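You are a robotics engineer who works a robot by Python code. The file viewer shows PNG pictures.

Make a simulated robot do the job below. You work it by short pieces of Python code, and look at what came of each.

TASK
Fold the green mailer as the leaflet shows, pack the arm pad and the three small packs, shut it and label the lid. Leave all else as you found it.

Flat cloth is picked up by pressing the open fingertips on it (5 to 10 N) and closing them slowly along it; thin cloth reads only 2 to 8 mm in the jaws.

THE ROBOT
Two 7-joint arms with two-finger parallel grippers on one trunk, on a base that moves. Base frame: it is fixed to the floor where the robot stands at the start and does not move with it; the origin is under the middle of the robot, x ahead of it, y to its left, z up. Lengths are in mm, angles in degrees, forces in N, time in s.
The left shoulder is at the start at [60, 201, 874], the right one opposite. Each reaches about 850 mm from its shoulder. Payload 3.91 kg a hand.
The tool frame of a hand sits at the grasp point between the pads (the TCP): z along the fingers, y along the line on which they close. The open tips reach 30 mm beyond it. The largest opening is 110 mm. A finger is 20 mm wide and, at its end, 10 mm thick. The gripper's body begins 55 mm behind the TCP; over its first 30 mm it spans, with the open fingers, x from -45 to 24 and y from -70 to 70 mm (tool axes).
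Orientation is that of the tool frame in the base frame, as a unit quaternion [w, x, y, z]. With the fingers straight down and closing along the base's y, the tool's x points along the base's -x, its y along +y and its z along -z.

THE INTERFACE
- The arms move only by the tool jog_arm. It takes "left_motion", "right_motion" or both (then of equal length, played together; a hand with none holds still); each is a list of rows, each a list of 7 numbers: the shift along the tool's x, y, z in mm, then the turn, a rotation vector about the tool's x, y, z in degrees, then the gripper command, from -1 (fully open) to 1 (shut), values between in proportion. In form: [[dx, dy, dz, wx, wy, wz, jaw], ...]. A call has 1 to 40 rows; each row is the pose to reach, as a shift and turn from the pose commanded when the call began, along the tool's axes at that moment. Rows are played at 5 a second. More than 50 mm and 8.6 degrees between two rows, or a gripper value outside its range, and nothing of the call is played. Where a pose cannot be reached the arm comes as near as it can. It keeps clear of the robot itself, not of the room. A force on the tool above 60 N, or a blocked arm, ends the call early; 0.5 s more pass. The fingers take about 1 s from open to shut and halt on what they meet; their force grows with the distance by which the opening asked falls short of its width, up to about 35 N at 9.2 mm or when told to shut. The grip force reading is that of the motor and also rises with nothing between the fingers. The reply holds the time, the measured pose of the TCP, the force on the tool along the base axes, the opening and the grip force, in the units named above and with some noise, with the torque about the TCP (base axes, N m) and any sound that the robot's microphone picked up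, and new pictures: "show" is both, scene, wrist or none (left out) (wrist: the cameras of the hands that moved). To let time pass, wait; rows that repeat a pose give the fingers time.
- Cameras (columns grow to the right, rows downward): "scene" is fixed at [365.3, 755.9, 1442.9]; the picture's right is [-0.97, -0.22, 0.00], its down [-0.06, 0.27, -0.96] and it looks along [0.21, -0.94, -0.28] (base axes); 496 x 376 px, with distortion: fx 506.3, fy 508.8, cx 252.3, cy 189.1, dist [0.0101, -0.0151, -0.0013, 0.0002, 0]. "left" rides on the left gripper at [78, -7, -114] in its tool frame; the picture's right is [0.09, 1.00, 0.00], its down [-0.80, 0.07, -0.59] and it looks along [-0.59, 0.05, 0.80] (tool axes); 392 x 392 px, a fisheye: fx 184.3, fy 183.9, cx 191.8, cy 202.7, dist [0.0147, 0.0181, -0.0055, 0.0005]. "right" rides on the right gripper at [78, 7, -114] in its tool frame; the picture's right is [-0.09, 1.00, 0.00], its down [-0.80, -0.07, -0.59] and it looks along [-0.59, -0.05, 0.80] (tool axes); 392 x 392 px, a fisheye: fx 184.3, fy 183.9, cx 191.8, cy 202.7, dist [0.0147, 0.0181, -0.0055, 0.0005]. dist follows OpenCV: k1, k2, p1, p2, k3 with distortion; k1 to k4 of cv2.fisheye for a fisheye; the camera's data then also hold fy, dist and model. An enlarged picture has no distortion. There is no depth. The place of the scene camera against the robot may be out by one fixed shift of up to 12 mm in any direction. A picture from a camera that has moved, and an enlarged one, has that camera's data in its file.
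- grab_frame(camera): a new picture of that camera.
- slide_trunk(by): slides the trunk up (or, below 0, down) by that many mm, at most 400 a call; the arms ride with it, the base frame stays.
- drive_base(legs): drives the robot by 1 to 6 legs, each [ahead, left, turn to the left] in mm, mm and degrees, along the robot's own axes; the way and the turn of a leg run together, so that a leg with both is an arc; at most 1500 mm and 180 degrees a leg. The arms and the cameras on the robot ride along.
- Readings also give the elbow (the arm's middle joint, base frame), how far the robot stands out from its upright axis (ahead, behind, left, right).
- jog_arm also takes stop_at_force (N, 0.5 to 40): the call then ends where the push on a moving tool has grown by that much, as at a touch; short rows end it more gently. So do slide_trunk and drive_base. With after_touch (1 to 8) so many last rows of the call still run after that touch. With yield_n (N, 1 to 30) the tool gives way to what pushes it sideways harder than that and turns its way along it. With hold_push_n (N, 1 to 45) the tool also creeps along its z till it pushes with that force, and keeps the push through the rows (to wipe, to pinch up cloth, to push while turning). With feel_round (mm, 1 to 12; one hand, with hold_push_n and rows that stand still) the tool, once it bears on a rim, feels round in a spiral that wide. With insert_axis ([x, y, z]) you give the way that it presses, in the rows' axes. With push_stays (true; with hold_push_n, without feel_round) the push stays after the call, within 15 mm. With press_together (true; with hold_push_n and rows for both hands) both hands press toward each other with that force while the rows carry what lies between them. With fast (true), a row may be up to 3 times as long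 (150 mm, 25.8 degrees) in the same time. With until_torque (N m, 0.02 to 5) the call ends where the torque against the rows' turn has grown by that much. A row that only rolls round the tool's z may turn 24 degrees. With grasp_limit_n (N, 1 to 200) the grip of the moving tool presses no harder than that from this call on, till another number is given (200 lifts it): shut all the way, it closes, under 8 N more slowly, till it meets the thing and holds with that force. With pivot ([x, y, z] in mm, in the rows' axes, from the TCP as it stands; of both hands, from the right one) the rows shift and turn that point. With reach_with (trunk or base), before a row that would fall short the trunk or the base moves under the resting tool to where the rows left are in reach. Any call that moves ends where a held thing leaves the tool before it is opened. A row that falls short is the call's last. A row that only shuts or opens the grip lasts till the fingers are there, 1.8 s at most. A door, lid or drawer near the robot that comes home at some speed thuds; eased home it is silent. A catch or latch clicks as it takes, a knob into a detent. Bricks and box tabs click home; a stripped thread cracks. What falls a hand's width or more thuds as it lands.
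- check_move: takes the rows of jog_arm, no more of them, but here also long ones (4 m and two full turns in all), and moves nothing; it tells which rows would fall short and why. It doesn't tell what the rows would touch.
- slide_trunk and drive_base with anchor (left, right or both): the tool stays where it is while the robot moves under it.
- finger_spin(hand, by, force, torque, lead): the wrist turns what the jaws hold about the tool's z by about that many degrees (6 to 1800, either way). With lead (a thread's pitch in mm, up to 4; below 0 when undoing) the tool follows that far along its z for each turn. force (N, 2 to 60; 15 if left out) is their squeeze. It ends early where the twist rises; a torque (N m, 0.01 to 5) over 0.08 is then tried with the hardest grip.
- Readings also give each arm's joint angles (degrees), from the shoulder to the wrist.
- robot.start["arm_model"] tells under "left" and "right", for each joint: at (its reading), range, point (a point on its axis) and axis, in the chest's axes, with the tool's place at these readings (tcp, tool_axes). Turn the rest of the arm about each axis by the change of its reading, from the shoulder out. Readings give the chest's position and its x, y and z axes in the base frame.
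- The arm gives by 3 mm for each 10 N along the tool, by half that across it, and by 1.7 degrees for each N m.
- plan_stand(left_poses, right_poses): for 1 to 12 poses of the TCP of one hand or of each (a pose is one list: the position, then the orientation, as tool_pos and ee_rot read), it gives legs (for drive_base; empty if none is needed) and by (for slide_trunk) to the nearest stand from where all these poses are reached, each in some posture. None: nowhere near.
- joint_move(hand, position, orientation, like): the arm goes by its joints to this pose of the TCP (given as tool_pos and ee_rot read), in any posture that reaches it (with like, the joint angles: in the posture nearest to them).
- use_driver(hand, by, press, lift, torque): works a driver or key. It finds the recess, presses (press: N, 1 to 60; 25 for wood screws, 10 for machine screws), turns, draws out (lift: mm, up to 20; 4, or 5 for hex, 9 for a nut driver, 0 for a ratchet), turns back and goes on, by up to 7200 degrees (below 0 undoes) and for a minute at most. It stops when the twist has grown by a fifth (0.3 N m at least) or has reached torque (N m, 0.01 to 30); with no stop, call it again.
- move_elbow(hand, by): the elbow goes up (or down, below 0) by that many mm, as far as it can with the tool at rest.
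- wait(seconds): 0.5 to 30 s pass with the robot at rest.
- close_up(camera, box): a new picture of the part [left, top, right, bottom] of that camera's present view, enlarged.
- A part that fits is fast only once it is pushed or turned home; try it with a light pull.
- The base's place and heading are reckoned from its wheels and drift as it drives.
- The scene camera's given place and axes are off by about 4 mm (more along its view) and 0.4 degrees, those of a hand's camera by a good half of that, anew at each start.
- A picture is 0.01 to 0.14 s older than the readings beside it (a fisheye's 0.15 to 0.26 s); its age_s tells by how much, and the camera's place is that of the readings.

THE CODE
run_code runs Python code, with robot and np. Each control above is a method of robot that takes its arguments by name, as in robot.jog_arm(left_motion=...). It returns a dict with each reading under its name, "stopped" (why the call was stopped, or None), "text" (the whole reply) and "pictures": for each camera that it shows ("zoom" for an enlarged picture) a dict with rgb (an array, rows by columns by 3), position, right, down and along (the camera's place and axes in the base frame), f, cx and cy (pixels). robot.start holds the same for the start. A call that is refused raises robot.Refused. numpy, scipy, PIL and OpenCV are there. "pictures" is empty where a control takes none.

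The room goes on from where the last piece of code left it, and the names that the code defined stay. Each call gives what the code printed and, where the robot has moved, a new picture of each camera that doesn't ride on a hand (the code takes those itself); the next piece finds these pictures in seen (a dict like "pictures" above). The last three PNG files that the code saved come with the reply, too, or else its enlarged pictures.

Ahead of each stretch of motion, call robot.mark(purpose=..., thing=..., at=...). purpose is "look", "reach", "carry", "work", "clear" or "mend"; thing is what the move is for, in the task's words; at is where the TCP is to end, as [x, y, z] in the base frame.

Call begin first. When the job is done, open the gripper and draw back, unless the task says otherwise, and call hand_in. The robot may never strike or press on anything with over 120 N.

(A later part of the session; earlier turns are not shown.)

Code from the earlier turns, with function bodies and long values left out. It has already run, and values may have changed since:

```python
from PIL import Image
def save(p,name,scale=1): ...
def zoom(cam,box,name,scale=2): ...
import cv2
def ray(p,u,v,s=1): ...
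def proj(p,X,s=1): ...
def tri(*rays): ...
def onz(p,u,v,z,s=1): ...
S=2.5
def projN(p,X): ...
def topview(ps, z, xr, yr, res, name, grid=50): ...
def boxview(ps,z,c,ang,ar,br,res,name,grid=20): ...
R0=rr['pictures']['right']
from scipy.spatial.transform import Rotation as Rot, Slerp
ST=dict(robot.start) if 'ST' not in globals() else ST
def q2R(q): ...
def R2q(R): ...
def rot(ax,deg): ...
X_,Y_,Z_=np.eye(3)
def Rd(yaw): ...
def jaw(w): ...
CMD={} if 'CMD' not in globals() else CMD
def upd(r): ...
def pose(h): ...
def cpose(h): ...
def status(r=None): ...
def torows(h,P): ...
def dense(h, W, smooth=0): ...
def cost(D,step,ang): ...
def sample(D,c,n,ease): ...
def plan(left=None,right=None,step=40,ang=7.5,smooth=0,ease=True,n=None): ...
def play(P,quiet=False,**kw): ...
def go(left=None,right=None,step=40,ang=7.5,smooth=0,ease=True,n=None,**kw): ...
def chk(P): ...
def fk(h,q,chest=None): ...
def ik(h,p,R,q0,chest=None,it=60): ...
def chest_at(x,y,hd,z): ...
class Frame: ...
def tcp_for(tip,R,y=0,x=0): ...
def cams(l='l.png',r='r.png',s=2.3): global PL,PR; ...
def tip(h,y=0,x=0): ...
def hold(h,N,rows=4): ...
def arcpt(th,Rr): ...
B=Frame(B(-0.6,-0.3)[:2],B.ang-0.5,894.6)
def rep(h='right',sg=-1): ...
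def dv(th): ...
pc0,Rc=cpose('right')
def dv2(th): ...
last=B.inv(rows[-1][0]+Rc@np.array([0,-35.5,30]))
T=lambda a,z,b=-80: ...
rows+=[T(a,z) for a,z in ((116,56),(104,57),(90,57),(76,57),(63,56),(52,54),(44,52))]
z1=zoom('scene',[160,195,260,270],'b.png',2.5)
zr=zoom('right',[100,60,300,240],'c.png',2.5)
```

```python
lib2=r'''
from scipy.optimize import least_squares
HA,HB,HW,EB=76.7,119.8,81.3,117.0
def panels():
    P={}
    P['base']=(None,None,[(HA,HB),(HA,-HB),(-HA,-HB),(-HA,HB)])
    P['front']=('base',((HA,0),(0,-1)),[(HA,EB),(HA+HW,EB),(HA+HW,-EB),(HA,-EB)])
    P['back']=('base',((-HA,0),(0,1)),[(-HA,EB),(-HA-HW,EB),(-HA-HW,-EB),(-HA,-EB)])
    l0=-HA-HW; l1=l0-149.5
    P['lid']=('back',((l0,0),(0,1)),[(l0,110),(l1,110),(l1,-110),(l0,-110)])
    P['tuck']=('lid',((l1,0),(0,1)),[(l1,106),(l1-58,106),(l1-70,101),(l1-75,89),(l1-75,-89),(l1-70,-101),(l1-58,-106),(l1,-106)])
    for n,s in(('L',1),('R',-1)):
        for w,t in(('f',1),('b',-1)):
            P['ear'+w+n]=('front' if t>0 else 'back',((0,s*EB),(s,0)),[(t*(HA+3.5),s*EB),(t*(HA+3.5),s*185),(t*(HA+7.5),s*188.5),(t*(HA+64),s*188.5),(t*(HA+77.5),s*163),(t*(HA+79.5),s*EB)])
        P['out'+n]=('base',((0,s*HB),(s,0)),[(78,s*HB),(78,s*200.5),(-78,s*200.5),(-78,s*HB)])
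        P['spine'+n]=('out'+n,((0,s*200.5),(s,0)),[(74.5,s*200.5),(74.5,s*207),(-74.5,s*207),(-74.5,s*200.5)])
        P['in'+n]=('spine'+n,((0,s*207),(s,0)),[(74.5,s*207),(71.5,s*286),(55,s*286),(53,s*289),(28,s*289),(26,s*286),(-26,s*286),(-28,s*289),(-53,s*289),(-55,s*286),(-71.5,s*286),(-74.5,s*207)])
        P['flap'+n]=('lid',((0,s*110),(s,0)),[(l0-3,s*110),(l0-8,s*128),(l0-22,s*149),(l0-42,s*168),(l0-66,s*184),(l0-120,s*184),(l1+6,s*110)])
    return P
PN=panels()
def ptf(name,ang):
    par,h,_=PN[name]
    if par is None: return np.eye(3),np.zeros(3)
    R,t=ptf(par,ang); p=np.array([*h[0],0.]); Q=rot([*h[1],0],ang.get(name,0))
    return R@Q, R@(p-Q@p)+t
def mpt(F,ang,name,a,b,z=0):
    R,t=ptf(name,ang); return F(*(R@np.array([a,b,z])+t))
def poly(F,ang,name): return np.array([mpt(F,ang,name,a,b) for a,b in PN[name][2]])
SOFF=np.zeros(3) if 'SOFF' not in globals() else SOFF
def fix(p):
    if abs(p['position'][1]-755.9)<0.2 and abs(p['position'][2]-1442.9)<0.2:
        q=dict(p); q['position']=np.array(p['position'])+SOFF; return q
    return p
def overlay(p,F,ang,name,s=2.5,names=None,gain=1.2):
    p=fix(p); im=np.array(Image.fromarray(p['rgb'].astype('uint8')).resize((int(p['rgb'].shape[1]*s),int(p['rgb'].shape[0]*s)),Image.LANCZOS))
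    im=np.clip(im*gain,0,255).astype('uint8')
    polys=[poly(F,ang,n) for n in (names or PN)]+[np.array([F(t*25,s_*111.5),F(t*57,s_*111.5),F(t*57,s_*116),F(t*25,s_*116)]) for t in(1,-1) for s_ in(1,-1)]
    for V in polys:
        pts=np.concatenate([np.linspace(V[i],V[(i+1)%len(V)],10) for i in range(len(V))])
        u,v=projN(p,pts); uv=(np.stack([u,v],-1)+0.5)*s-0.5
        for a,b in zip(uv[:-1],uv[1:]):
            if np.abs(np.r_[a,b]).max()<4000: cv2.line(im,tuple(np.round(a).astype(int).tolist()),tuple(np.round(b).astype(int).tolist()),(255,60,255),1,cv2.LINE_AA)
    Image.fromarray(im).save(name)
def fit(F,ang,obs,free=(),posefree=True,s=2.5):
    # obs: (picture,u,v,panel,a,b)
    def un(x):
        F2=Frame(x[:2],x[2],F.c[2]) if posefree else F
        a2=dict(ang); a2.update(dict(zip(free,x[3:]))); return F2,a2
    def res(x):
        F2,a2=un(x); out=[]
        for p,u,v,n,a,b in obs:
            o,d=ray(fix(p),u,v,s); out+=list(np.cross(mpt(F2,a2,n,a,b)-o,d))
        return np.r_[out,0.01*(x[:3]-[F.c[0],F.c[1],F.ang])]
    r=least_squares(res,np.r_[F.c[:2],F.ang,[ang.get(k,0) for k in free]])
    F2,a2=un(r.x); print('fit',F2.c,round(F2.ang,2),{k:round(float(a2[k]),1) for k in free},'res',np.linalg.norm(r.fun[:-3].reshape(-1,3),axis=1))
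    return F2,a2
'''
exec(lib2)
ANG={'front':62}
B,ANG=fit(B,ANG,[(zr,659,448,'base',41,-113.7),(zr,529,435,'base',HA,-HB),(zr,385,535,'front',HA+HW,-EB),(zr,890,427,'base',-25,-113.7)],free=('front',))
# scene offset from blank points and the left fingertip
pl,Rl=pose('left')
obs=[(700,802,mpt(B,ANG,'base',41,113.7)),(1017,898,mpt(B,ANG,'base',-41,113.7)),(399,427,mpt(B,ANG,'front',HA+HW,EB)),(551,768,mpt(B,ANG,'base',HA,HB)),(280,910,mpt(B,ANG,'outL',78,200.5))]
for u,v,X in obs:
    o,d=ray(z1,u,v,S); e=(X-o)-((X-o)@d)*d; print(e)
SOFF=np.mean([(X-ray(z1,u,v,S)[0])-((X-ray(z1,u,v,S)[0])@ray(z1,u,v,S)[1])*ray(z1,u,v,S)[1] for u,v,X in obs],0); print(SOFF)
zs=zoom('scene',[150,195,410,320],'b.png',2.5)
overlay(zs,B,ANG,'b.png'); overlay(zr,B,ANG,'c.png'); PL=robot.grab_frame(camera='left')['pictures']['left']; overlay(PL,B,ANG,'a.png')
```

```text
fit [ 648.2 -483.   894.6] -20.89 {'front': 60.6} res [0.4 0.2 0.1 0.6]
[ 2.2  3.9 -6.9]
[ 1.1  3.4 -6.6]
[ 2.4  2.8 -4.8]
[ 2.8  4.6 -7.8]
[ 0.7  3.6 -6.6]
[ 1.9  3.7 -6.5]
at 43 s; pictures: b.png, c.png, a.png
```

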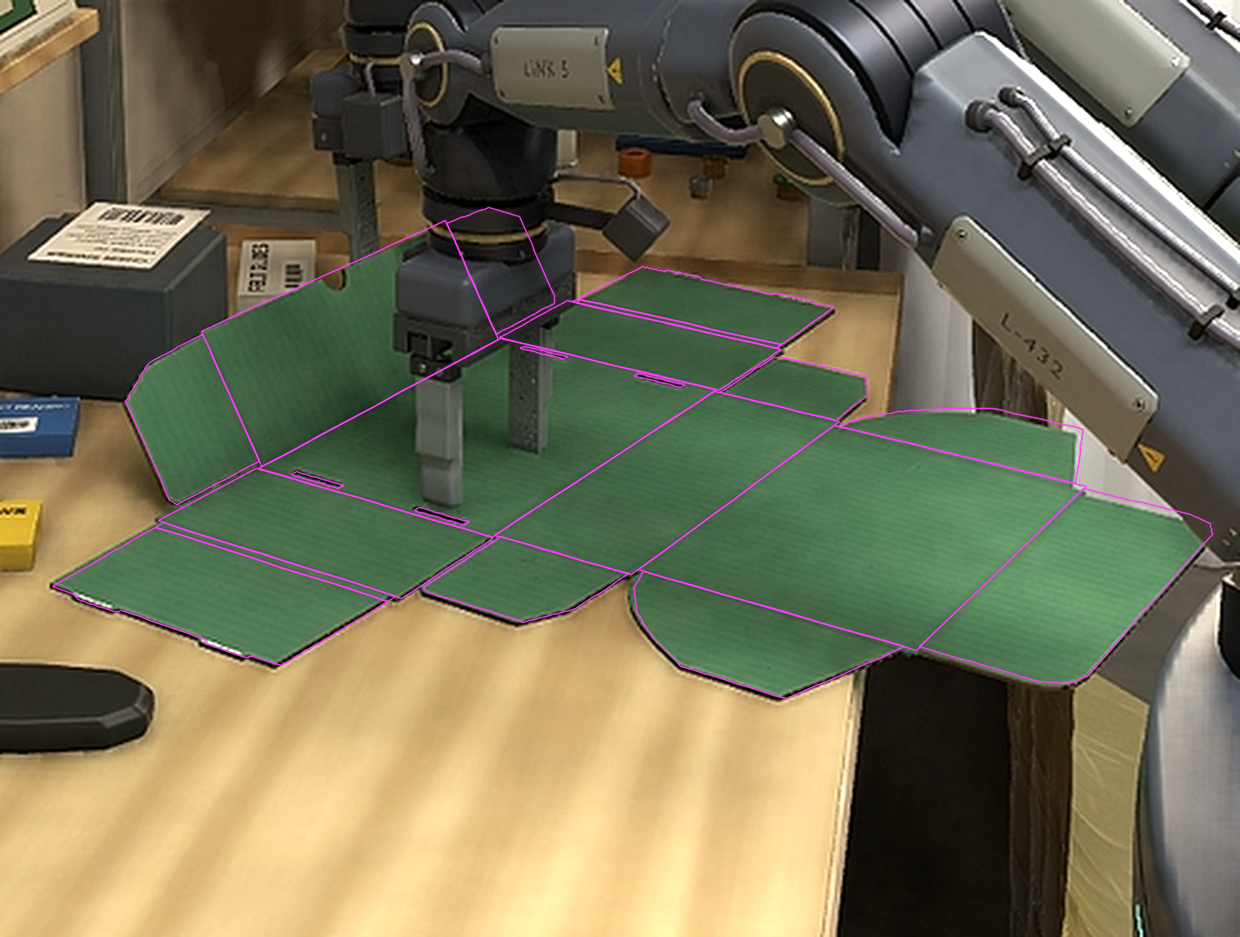

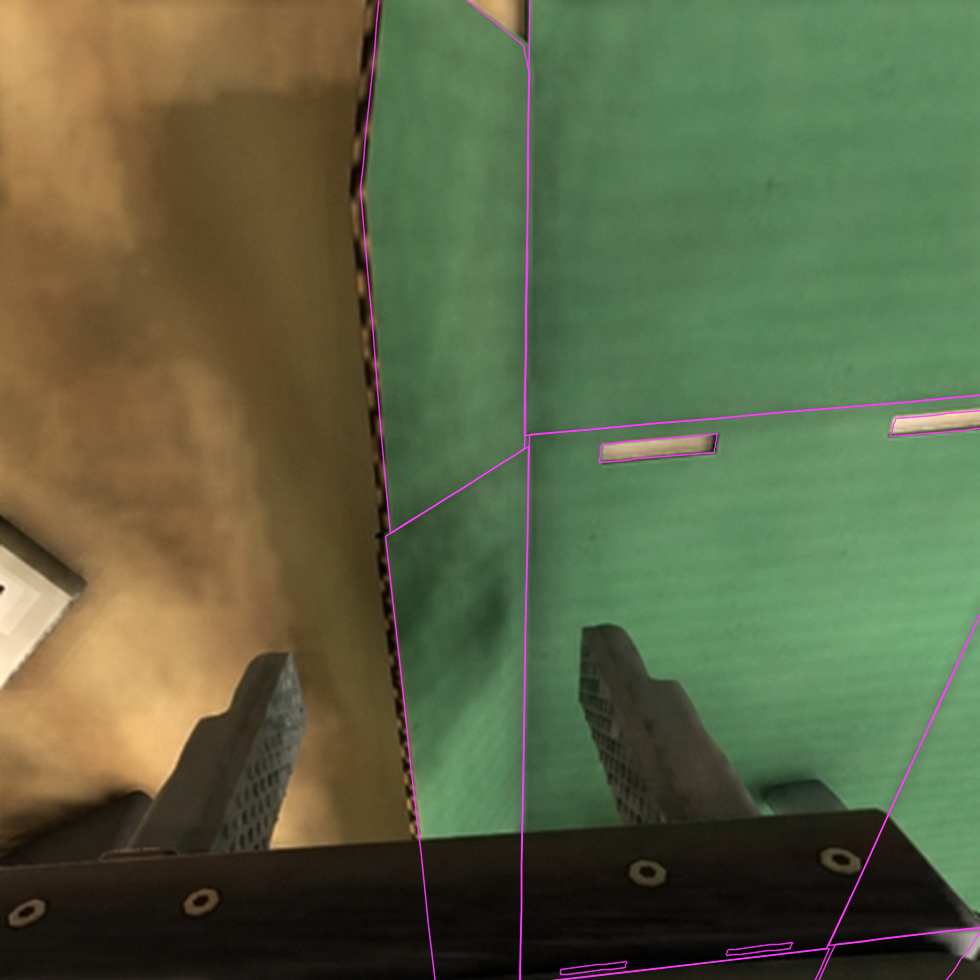

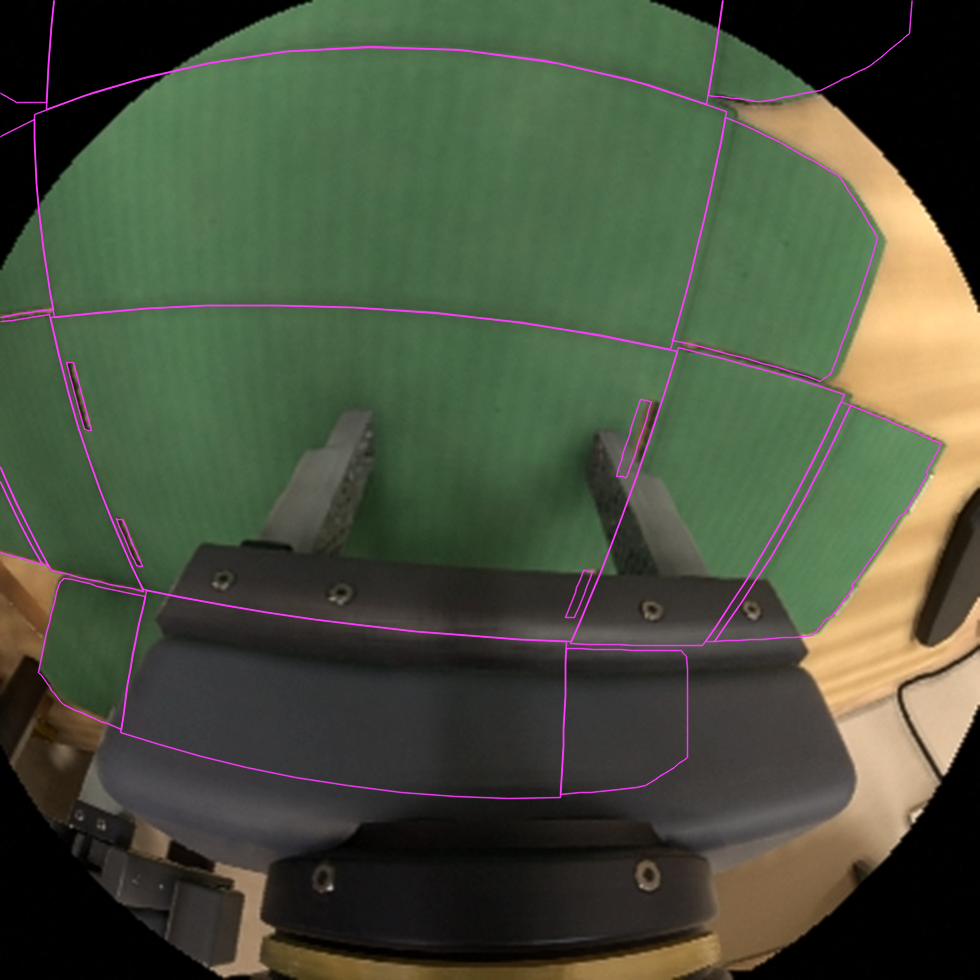

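```python
Rc=rot(B.b,4.0)@Rd(B.ang+90)
def Wt(th,R,b=-80):
    t=np.radians(th); return (tcp_for(B(HA+R*np.cos(t)+2.4*np.sin(t),b,R*np.sin(t)-2.4*np.cos(t)),Rc,y=-35),Rc,70)
robot.mark(purpose='work',thing='crease the front wall',at=[float(x) for x in Wt(160,62)[0]])
r=play({'right':[Wt(42,68),Wt(56,62),Wt(72,60),Wt(90,60),Wt(108,62),Wt(126,62),Wt(142,62),Wt(153,62),Wt(160,62),Wt(160,62),Wt(160,62),Wt(160,62)]}); rep()
z1=zoom('scene',[160,195,260,270],'b.png',2.5)
r=play({'right':[Wt(152,62),Wt(138,62),Wt(120,62),Wt(100,62),Wt(80,62),Wt(62,64),Wt(52,66)]}); rep()
zr=zoom('right',[100,60,300,240],'c.png',2.5); z2=zoom('scene',[160,195,260,270],'a.png',2.5)
ANG['front']=80; overlay(z2,B,ANG,'a.png',names=['front','earfL','base'])
```

```text
t 45.2 stopped: None ['left_mean force: [-3.72, 1.89, 19.01]', 'right_mean force: [9.33, -3.66, 17.52]']
l [ 638.4 -416.   925.5] z [0.0, 0.0, -1.0] F [-3.1, 2.3, 17.7] T [0.13, 0.1, -0.14] w 75.9 0.1 q [-38.0, 71.0, 4.0, 44.0, -20.0, 78.0, 27.0] el [425.0, -195.0, 1194.0]
r [ 611.3 -554.5  958.5] z [-0.029, 0.017, -0.999] F [7.4, -3.1, 15.5] T [-0.33, -0.69, 0.04] w 70.4 3.6 q [2.0, 29.0, -6.0, 86.0, -18.0, 66.0, -69.0] el [334.0, -558.0, 1300.0]
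tip [ 25.2 -79.8  32.8] F [ 8.  -0.3 15.5] T [-0.06, -0.76, 0.04]
t 47.6 stopped: None []
l [ 638.5 -416.1  925.6] z [0.0, 0.0, -1.0] F [-3.9, 1.7, 18.6] T [0.09, 0.09, -0.17] w 75.9 0.0 q [-38.0, 71.0, 4.0, 45.0, -20.0, 78.0, 27.0] el [429.0, -194.0, 1193.0]
r [ 701.2 -589.   976.2] z [-0.064, 0.029, -0.998] F [0.0, 0.1, 0.2] T [0.02, 0.03, 0.01] w 69.6 0.1 q [6.0, 44.0, -5.0, 54.0, -15.0, 83.0, -76.0] el [411.0, -558.0, 1239.0]
tip [119.9 -80.   49.2] F [-0.   0.1  0.2] T [0.01, 0.04, 0.01]
at 48 s; pictures: scene, b.png, c.png, a.png
```

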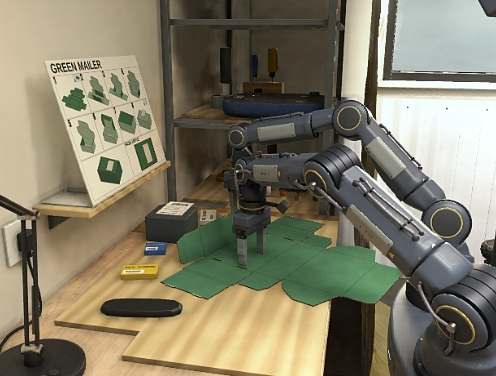

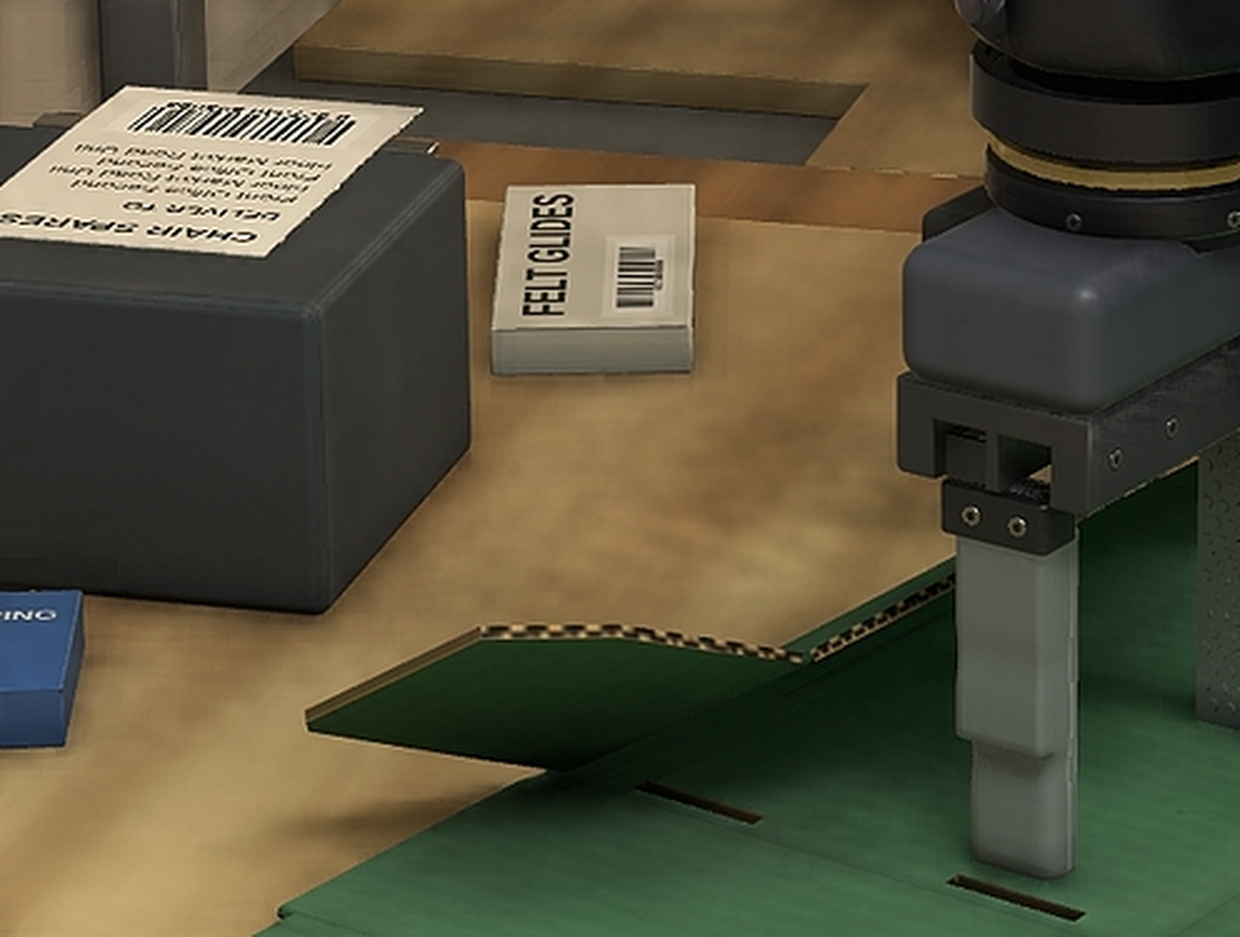

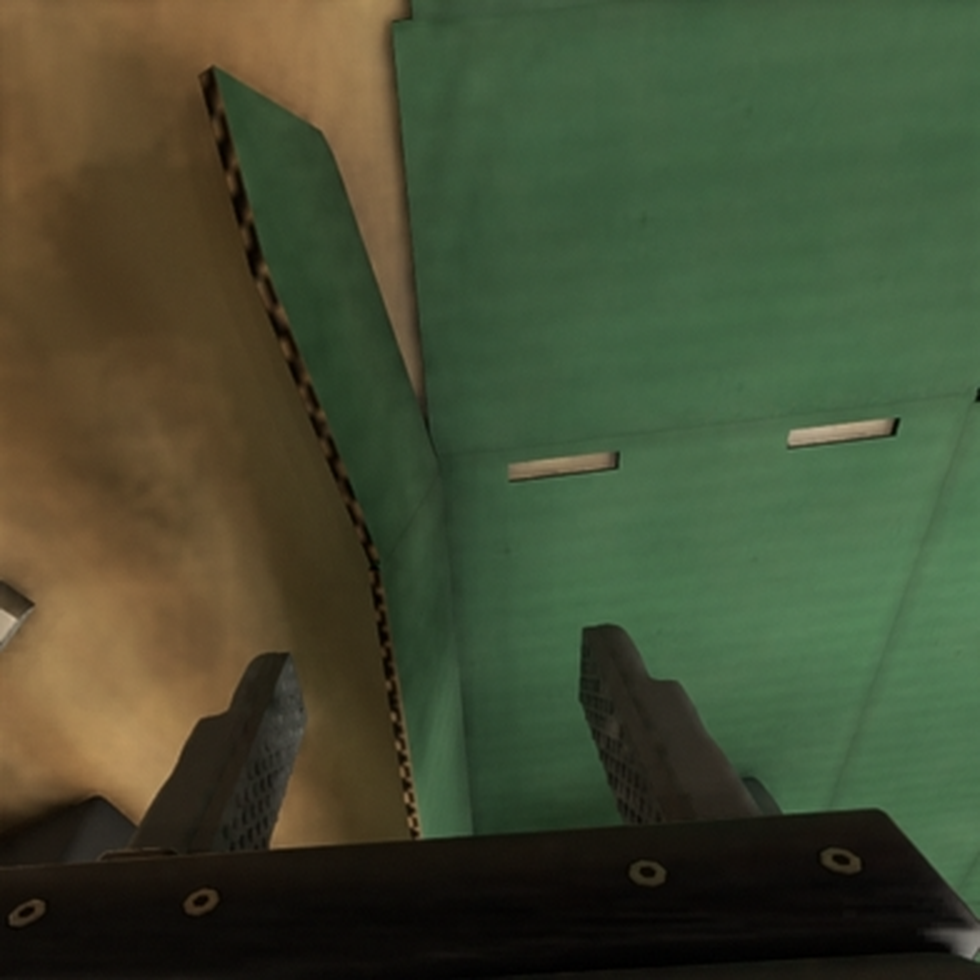

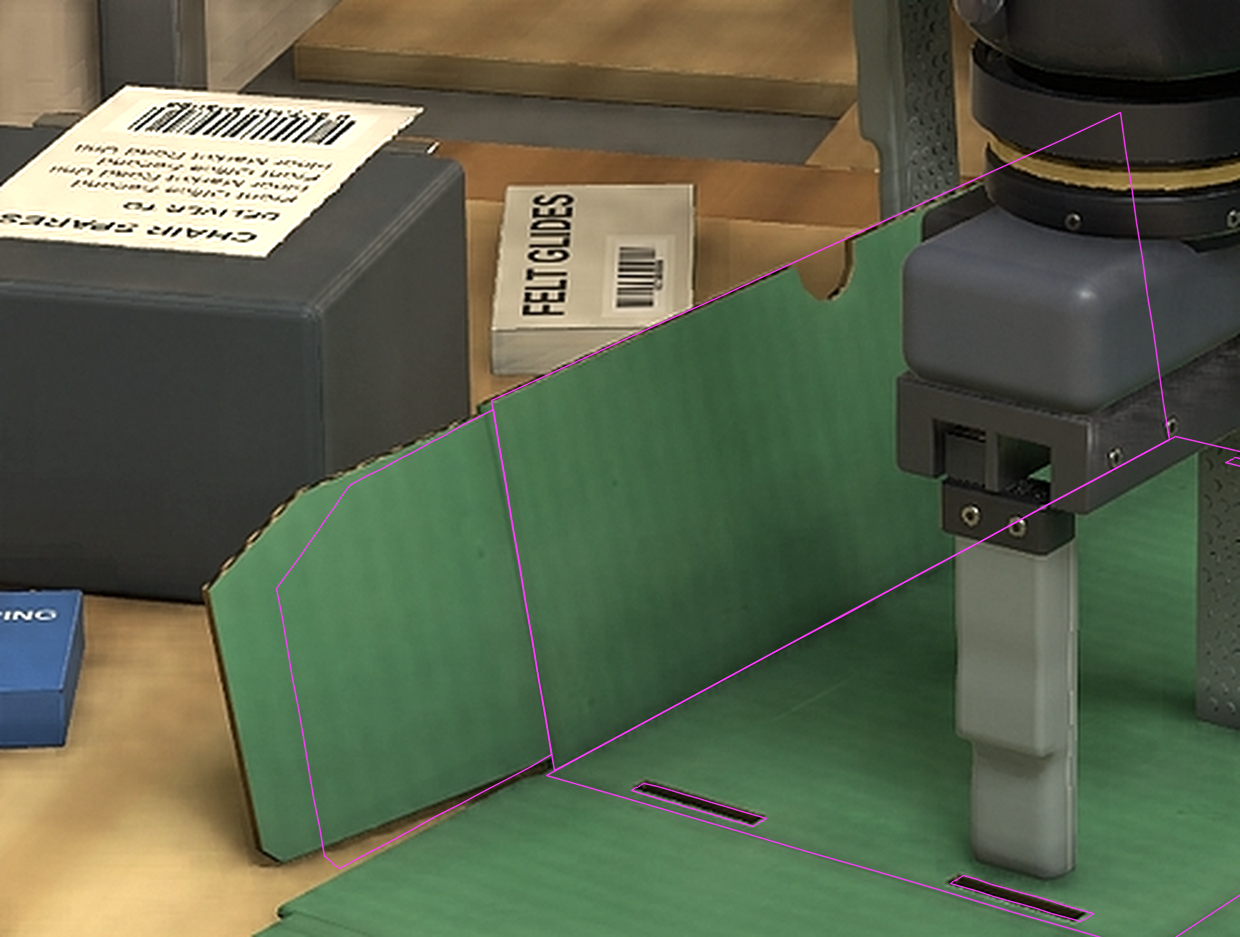

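```python
lib3=r'''
from scipy.spatial import ConvexHull
def boxpts(x,y,z,d=8):
    g=[np.linspace(a,b,max(2,int(abs(b-a)/d)+2)) for a,b in(x,y,z)]
    P=np.stack(np.meshgrid(*g,indexing='ij'),-1); m=np.zeros(P.shape[:3],bool); m[[0,-1]]=True; m[:,[0,-1]]=True; m[:,:,[0,-1]]=True
    return P[m]
def cylpts(r,z0,z1): return np.array([(r*np.cos(t),r*np.sin(t),z) for t in np.linspace(0,2*np.pi,24,endpoint=False) for z in np.linspace(z0,z1,max(2,int(abs(z1-z0)/10)))])
_body=np.vstack([boxpts((-24,24),(-58,58),(-112,-55)),boxpts((-45,-24),(-30,30),(-112,-62)),cylpts(38,-140,-112),cylpts(45,-170,-140),cylpts(55,-245,-170)])
_cam=np.vstack([boxpts((66,106),(-22,22),(-143,-104)),boxpts((35,75),(-10,10),(-140,-118))])
def handparts(w):
    f=lambda s:np.vstack([boxpts((-10,10),(s*w/2,s*(w/2+10)),(5,30),5),boxpts((-10,10),(s*w/2,s*(w/2+15)),(-55,5),6)])
    return {'f+':f(1),'f-':f(-1),'body':_body,'cam':_cam}
HULL={n:ConvexHull(np.array(v[2])) for n,v in PN.items()}
def pdist(Pw,F,ang,n):
    R,t=ptf(n,ang); Q=((Pw-F.c)@F.R-t)@R
    V=np.array(PN[n][2])[HULL[n].vertices]; eq=HULL[n].equations
    ins=(Q[:,:2]@eq[:,:2].T+eq[:,2]).max(1)<=0; dm=np.full(len(Q),1e9)
    for a,b in zip(V,np.roll(V,-1,0)):
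        s=np.clip((Q[:,:2]-a)@(b-a)/((b-a)@(b-a)),0,1); dm=np.minimum(dm,np.linalg.norm(Q[:,:2]-a-s[:,None]*(b-a),axis=1))
    return np.hypot(np.where(ins,0,dm),Q[:,2]+1.2)-1.2
OBST={'table':((403,1050),(-840,700),(840,892.4)),'ledge':((912,1050),(-575,-120),(1085,1450)),'stand':((836,940),(-600,-476),(890,975)),'rack':((435,1000),(-1500,-835),(0,2000)),'sheet':((340,378),(-1700,-665),(0,2000))}
def bdist(P,bx):
    lo,hi=np.array(bx).T; d=np.maximum(lo-P,P-hi); return np.where((d<0).all(1),d.max(1),np.linalg.norm(np.maximum(d,0),axis=1))
def clear(h,p,R,w,F,ang,q=None,chest=None,thr=14,skip=()):
    parts={k:(v@R.T+p,0) for k,v in handparts(w).items()}
    if q is not None:
        pts=fk(h,q,chest)[2]; parts['fore']=(np.linspace(pts[3],pts[5],30),48); parts['upper']=(np.linspace(pts[1],pts[3],30),60)
    out=[]
    for k,(P,rad) in parts.items():
        for n in PN:
            d=pdist(P,F,ang,n).min()-rad
            if d<thr and n not in skip: out.append(f'{k}/{n}:{d:.0f}')
        for n,bx in OBST.items():
            d=bdist(P,bx).min()-rad
            if d<thr and n not in skip: out.append(f'{k}/{n}:{d:.0f}')
    return out
def sim(h,rows,F,angs,chest=None,q=None,thr=14,skip=(),every=1):
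    q=ST[h+'_joint angles'] if q is None else q
    for i,(p,R,w) in enumerate(rows):
        q,e,pts=ik(h,p,R,q,chest,100); a=angs[i] if isinstance(angs,list) else angs
        if i%every==0 or i==len(rows)-1: print(i,p.round(),'q',q.round().astype(int),'ERR %.0f'%e if e>1 else '','el',pts[3].round(),clear(h,p,R,w,F,a,q,chest,thr,skip))
    return q
def Rzx(z,x):
    z=np.array(z,float); z/=np.linalg.norm(z); x=np.array(x,float); x=x-(x@z)*z; x/=np.linalg.norm(x); return np.stack([x,np.cross(z,x),z],1)
'''
exec(lib3)
ANG={'front':80,'earfL':-13,'earfR':-13}
def backframe(th):
    t=np.radians(th); u=-B.a*np.cos(t)+Z_*np.sin(t); n=B.a*np.sin(t)+Z_*np.cos(t); return B(-HA,0,-1.2),u,n
def pinchpose(th,w=0):
    o,u,n=backframe(th); R=Rzx(-0.84*B.b-0.54*u,u); return (o+278*u+98*B.b,R,w)
ch1=chest_at(30,-190,0,1023)
p,R,_=pinchpose(0); print(p,R)
print('left')
rows=[(p-R[:,2]*70+Z_*90,R,50),(p-R[:,2]*60,R,50),(p,R,50)]+[pinchpose(t) for t in (15,30,45,60,75)]
P=plan(left=rows[:1]); ql=sim('left',P['left'],B,ANG,ch1,every=3)
ql=sim('left',rows[1:],B,[dict(ANG,back=t) for t in (0,0,15,30,45,60,75)],ch1,ql)
print('right')
RH=Rd(B.ang+90)
qr=sim('right',[(B(0,-255,30),RH,80)]*4,B,[dict(ANG,back=t) for t in (0,60,100,145)],ch1,skip=('table','inR'))
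```

```text
[ 351.8 -265.   893.4] [[-1.  -0.   0.2]
 [-0.2  0.  -1. ]
 [ 0.  -1.  -0. ]]
left
0 [ 625. -407.  928.] q [-38  92   5   3 -18  92  20] ERR 25 el [ 356. -187. 1082.] ['f+/base:0', 'f+/outL:10', 'f+/table:2', 'f-/base:6', 'f-/table:8']
3 [ 554. -355.  942.] q [-26  60  13  64  -9  54  25]  el [ 353.  -50. 1225.] ['f+/back:1', 'f+/lid:13', 'f+/earbL:2', 'f+/table:3']
6 [ 483. -303.  955.] q [-4 46 30 98  4 27 13]  el [ 332.   78. 1248.] ['f+/lid:10', 'f+/flapL:9', 'f+/table:12']
9 [ 412. -251.  969.] q [ 33  54  60 123  12   7  -5]  el [ 318.  219. 1161.] []
12 [ 347. -203.  982.] q [ 59  76  72 141   6  -2 -14]  el [ 257.  305. 1004.] []
13 [ 337. -196.  983.] q [ 63  79  72 143   4  -2 -15]  el [241. 311. 981.] []
0 [ 339. -206.  893.] q [ 67  93  56 136  -7   2 -26]  el [222. 297. 899.] []
1 [ 352. -265.  893.] q [ 54 100  57 132  -7  -8 -26]  el [283. 246. 875.] []
2 [ 361. -268.  965.] q [ 42  79  69 135  16 -15  -9]  el [ 336.  242. 1008.] ['f+/tuck:-1', 'f-/tuck:-1']
3 [ 387. -278. 1032.] q [ 31  52  70 127  41   0   6]  el [ 315.  214. 1172.] ['f+/tuck:-1', 'f-/tuck:-1']
4 [ 428. -294. 1090.] q [  8  30  44 109  44  27  34]  el [ 258.  136. 1288.] ['f+/tuck:-1', 'f-/tuck:-1']
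5 [ 482. -315. 1134.] q [-9 34 28 86 31 47 65]  el [ 276.   82. 1296.] ['f+/tuck:-1', 'f-/tuck:-1']
6 [ 544. -338. 1162.] q [-18  48  20  55  24  70  87]  el [ 327.   17. 1263.] ['f+/tuck:-0', 'f-/tuck:-0']
right
0 [ 557. -721.  925.] q [ 28  44  -6  52 -13  74 -98]  el [ 295. -576. 1217.] ['cam/rack:7', 'fore/sheet:-10']
1 [ 557. -721.  925.] q [ 28  44  -6  52 -13  74 -98]  el [ 295. -576. 1217.] ['cam/rack:7', 'fore/sheet:-10']
2 [ 557. -721.  925.] q [ 28  44  -6  52 -13  74 -98]  el [ 295. -576. 1217.] ['cam/rack:7', 'fore/sheet:-10']
3 [ 557. -721.  925.] q [ 28  44  -6  52 -13  74 -98]  el [ 295. -576. 1217.] ['cam/rack:7', 'fore/sheet:-10']
at 48 s; pictures: none, as the robot has not moved
```

```python
zt=zoom('scene',[320,0,430,130],'a.png',2.5)
save(robot.start['pictures']['scene'],'b.png',2.5)
# candidate edge points from the first right-camera picture, for several x, drawn in the first scene picture
im=np.array(Image.open('b.png')); sc=robot.start['pictures']['scene']
edge=[(187,182),(160,200),(120,228),(80,268),(40,310),(10,350)]
edge=[(275/2,218/2),(225/2,245/2),(185/2,275/2),(140/2,325/2),(90/2,385/2),(40/2,440/2),(5/2,478/2)]
for x,col in((300,(255,0,0)),(330,(0,255,0)),(360,(0,120,255)),(390,(255,255,0))):
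    out=[]
    for u,v in edge:
        o,d=ray(R0,u,v); X=o+d*(x-o[0])/d[0]; out.append(X.round().tolist()); c=proj(sc,X,2.5); cv2.circle(im,(int(c[0]),int(c[1])),3,col,-1)
    print(x,out)
Image.fromarray(im[:,760:1100]).resize((680,1880)).save('b.png')
```

```text
300 [[300.0, -666.0, 281.0], [300.0, -668.0, 607.0], [300.0, -647.0, 799.0], [300.0, -605.0, 966.0], [300.0, -584.0, 1064.0], [300.0, -584.0, 1119.0], [300.0, -588.0, 1149.0]]
330 [[330.0, -764.0, -52.0], [330.0, -768.0, 389.0], [330.0, -738.0, 648.0], [330.0, -682.0, 875.0], [330.0, -654.0, 1007.0], [330.0, -654.0, 1081.0], [330.0, -659.0, 1122.0]]
360 [[360.0, -863.0, -384.0], [360.0, -867.0, 171.0], [360.0, -830.0, 498.0], [360.0, -759.0, 784.0], [360.0, -724.0, 951.0], [360.0, -723.0, 1044.0], [360.0, -731.0, 1095.0]]
390 [[390.0, -961.0, -717.0], [390.0, -966.0, -47.0], [390.0, -922.0, 348.0], [390.0, -836.0, 693.0], [390.0, -794.0, 894.0], [390.0, -793.0, 1006.0], [390.0, -802.0, 1068.0]]
at 48 s; pictures: a.png, b.png
```

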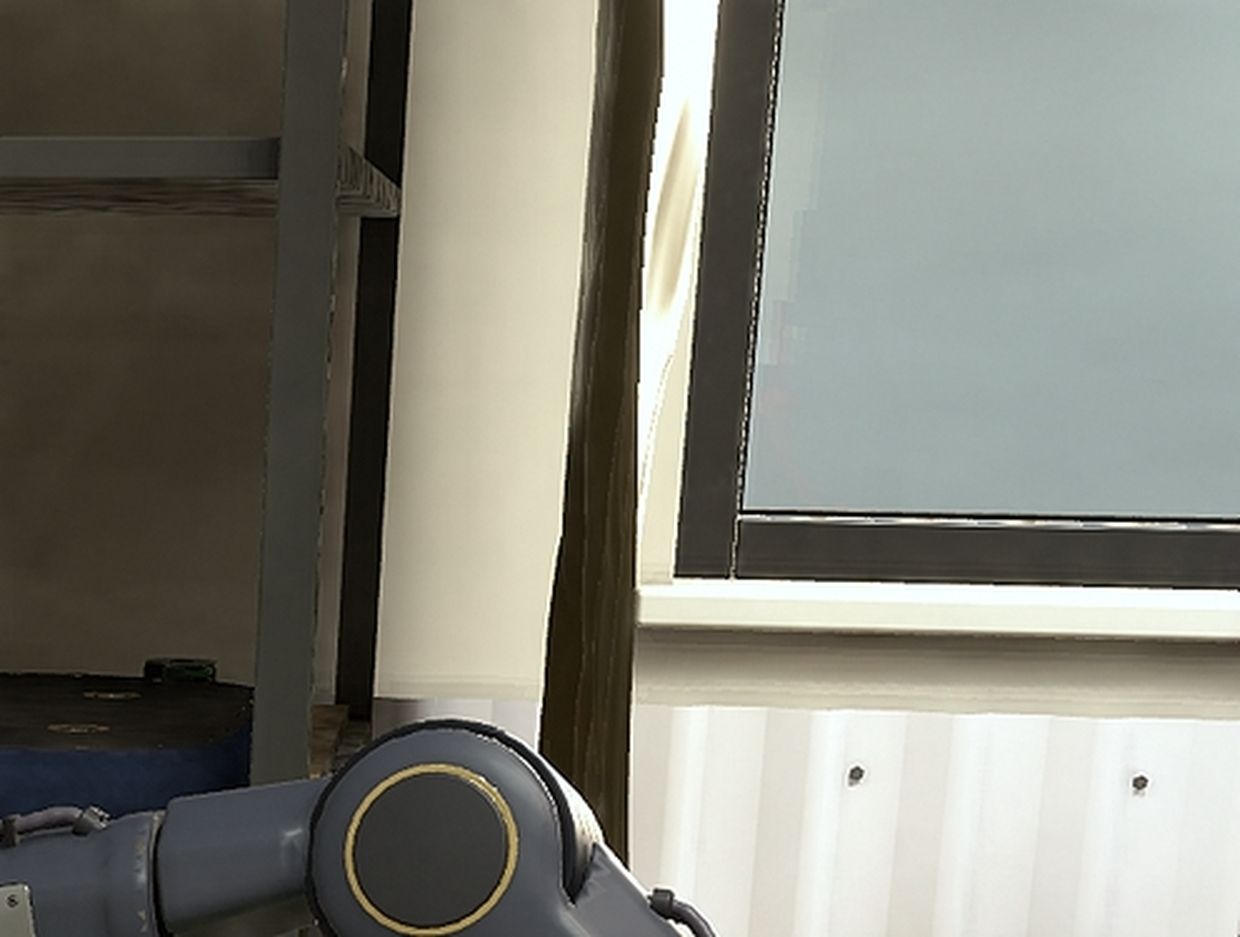

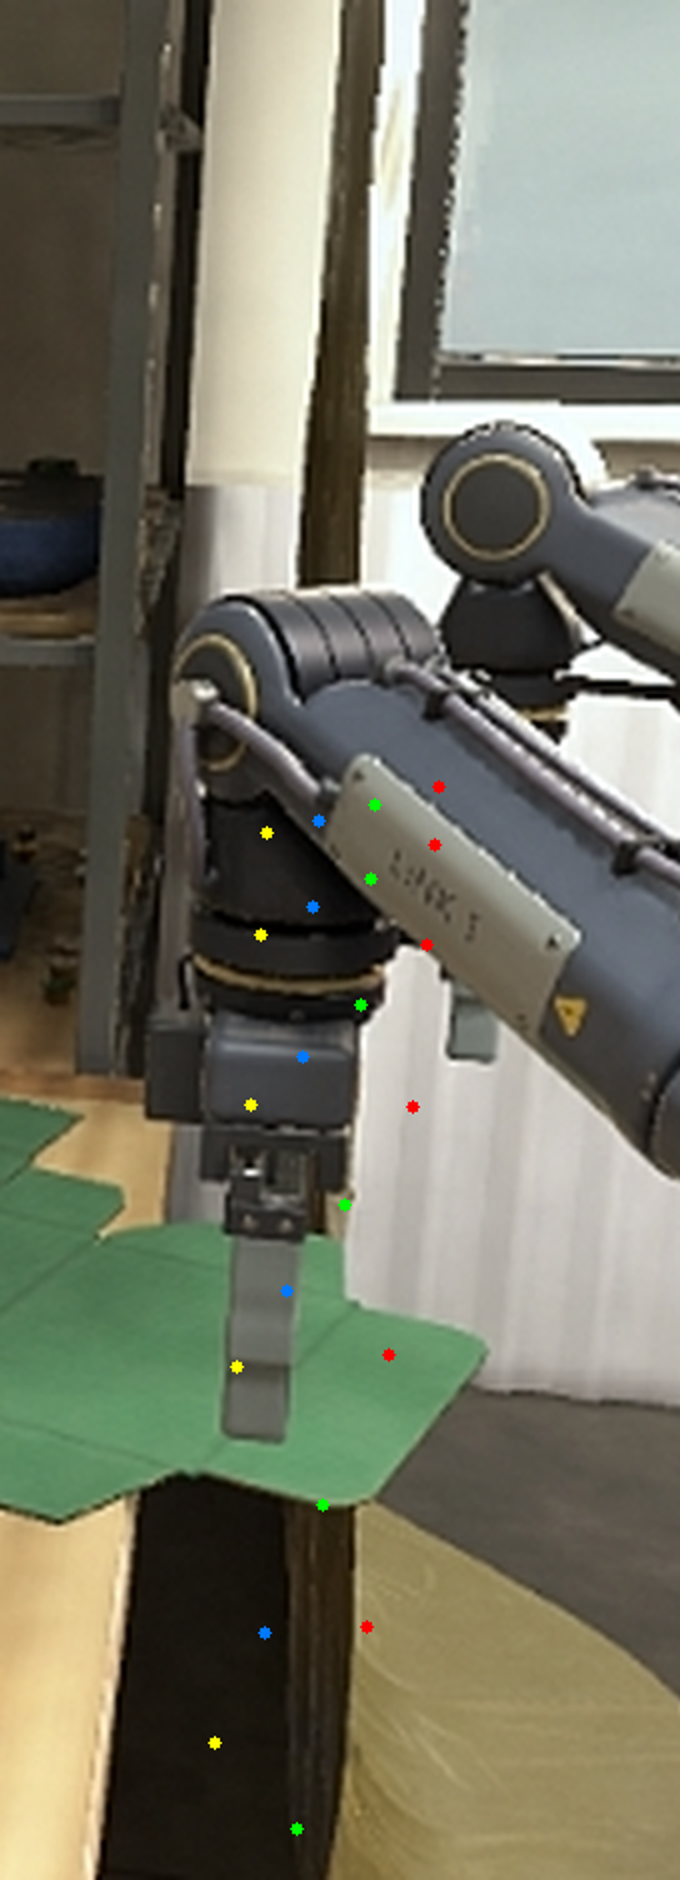

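```python
OBST['sheet']=((325,365),(-1700,-675),(0,2000))
D=np.array([-80,97,0.])
p,R,_=pinchpose(0); pre=p-R[:,2]*70+Z_*95
pl,Rl=cpose('left'); pr,Rr=cpose('right')
RH=Rd(B.ang+90)
from scipy.spatial.transform import Slerp
def mix(Ra,Rb,s): return Ra@Rot.from_rotvec(Rot.from_matrix(Ra.T@Rb).as_rotvec()*s).as_matrix()
P=plan(left=[(pl+Z_*45-B.a*10,mix(Rl,R,0.08),60),(pre-D+[80,-40,25],mix(Rl,R,0.6),50),(pre-D,R,50)],right=[(pr+Z_*55,RH,80),(np.array([640,-665,1030]),RH,80)],smooth=30)
print(len(P['left'])); chk(P)
_=sim('left',P['left'],B,ANG,every=3); _=sim('right',P['right'],B,ANG,every=4)
```

```text
14
every row is in reach
0 [ 634. -414.  947.] q [-37  67   5  48 -18  77  28]  el [ 423. -180. 1210.] []
3 [ 580. -383.  987.] q [-26  46  14  80  -8  52  28]  el [ 393.  -71. 1280.] []
6 [ 520. -347. 1006.] q [ -5  34  31 107  11  29  14]  el [ 361.   33. 1293.] []
9 [ 467. -318. 1004.] q [ 31  46  65 128  26   5 -10]  el [ 382.  152. 1200.] []
12 [ 424. -297.  990.] q [ 51  79  73 141  14 -12 -21]  el [383. 216. 993.] []
13 [ 417. -293.  988.] q [ 54  84  72 143  11 -13 -23]  el [374. 218. 962.] []
0 [ 700. -589.  984.] q [  6  44  -5  54 -16  83 -76]  el [ 408. -557. 1244.] []
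4 [ 695. -595. 1026.] q [  4  39  -5  54 -16  84 -76]  el [ 387. -556. 1264.] []
8 [ 668. -629. 1031.] q [  8  35  -6  59 -16  83 -80]  el [ 365. -571. 1276.] []
12 [ 643. -662. 1030.] q [ 11  31  -6  63 -16  81 -84]  el [ 345. -582. 1284.] []
13 [ 640. -665. 1030.] q [ 12  31  -6  63 -16  81 -84]  el [ 343. -584. 1285.] []
at 48 s; pictures: scene
```

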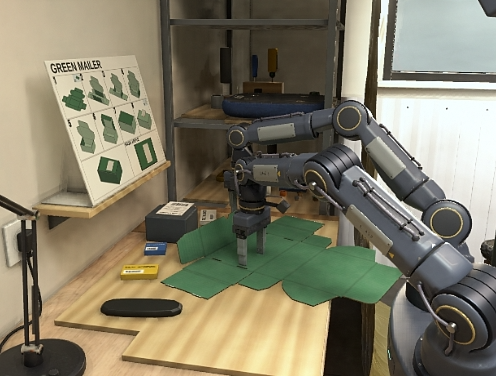

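```python
robot.mark(purpose='reach',thing='lid flap, to raise the back wall',at=[float(x) for x in p])
P=plan(left=[(pl+Z_*50-B.a*10,mix(Rl,R,0.08),60),(pre-D+[60,-30,30],mix(Rl,R,0.7),50)],right=[(pr+Z_*55,RH,80),(np.array([650,-655,1030]),RH,80)],smooth=30)
r=play(P,grasp_limit_n=200)
if not r['stopped']:
    r=upd(robot.drive_base(legs=[[float(D[0]),float(D[1]),0]])); CMD.clear(); status(r); print(ST['robot x, y, heading'],ST['chest position'])
cams(None,None); overlay(PL,B,ANG,'a.png'); overlay(PR,B,ANG,'b.png')
```

```text
t 50.8 stopped: None []
l [ 477.6 -322.9 1008.3] z [0.098, -0.888, -0.449] F [-0.3, 0.9, 0.1] T [0.0, 0.01, -0.05] w 50.3 0.0 q [25.0, 40.0, 59.0, 124.0, 23.0, 10.0, -3.0] el [368.0, 128.0, 1235.0]
r [ 650.9 -652.7 1029.1] z [-0.001, 0.004, -1.0] F [-0.9, 0.9, 0.5] T [0.02, -0.04, -0.01] w 79.4 0.0 q [11.0, 32.0, -6.0, 62.0, -16.0, 81.0, -83.0] el [349.0, -584.0, 1282.0]
t 52.4 stopped: None []
l [ 397.8 -226.2 1007.2] z [0.097, -0.888, -0.449] F [0.0, -0.1, 0.4] T [0.02, -0.01, -0.01] w 50.3 0.1 q [25.0, 40.0, 59.0, 124.0, 23.0, 11.0, -3.0] el [287.0, 222.0, 1234.0]
r [ 569.6 -556.6 1029. ] z [0.002, 0.001, -1.0] F [-0.4, -0.1, 0.3] T [0.01, 0.02, 0.02] w 79.4 0.1 q [10.0, 32.0, -6.0, 62.0, -16.0, 81.0, -83.0] el [265.0, -484.0, 1285.0]
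[32.7, -149.0, -0.2] [35.7, -153.2, 1023.5]
at 52 s; pictures: scene, a.png, b.png
```

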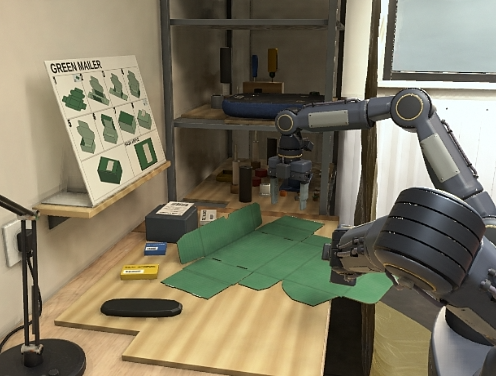

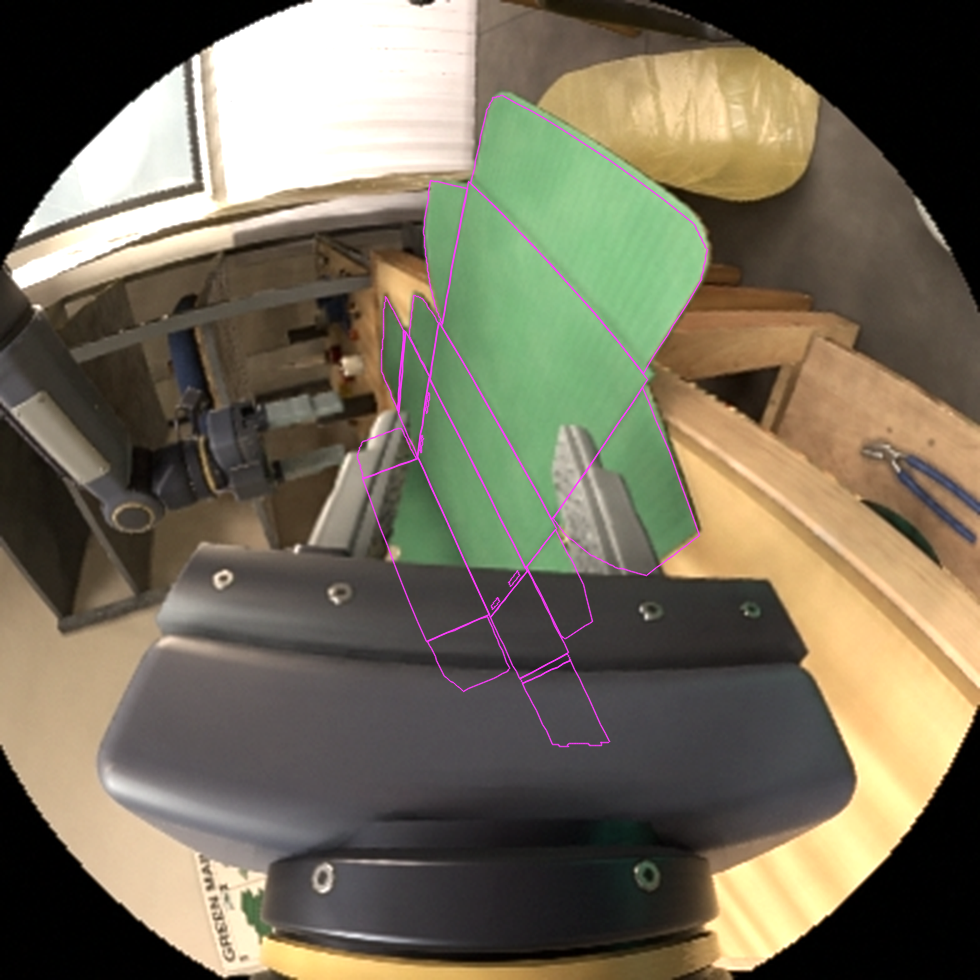

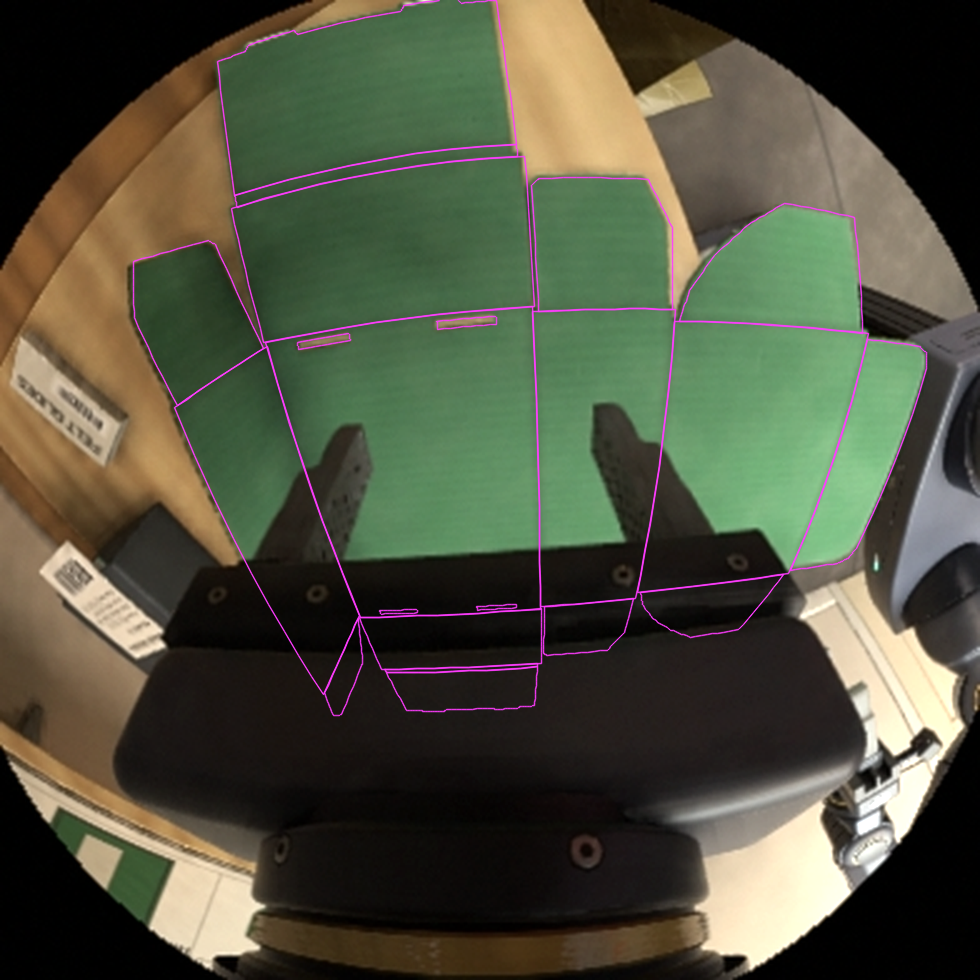

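```python
p,R,_=pinchpose(0)
hp=B(5,-250,30)
P=plan(left=[(p-R[:,2]*60+Z_*60,R,50),(p-R[:,2]*55+Z_*2,R,50),(p,R,50)],right=[(hp+Z_*60,RH,80),(hp+Z_*3,RH,80)],smooth=25,step=35)
chk(P); _=sim('left',P['left'],B,ANG,every=2); _=sim('right',P['right'],B,ANG,every=3)
```

```text
every row is in reach
0 [ 389. -223.  999.] q [ 31  46  64 127  22   5  -7]  el [ 306.  246. 1199.] []
2 [ 358. -213.  971.] q [ 45  74  69 137  12 -10 -17]  el [ 324.  297. 1034.] []
4 [ 340. -209.  923.] q [ 56  95  60 138  -2 -10 -26]  el [281. 302. 900.] ['f+/tuck:13']
6 [ 349. -251.  894.] q [ 51 104  57 132  -5 -13 -29]  el [303. 259. 861.] []
7 [ 352. -265.  893.] q [ 48 105  57 130  -5 -14 -29]  el [314. 245. 856.] []
0 [ 569. -574. 1024.] q [ 13  33  -6  60 -16  81 -85]  el [ 272. -489. 1277.] []
3 [ 566. -668.  998.] q [ 23  39  -7  48 -13  83 -97]  el [ 291. -524. 1240.] []
6 [ 564. -718.  941.] q [  30   47   -6   42  -12   80 -102]  el [ 307. -550. 1199.] ['cam/rack:10']
7 [ 564. -718.  928.] q [  31   47   -6   43  -12   78 -102]  el [ 308. -551. 1196.] ['f+/inR:3', 'f+/table:5', 'f-/inR:3', 'f-/table:5', 'cam/rack:10']
at 52 s; pictures: scene
```

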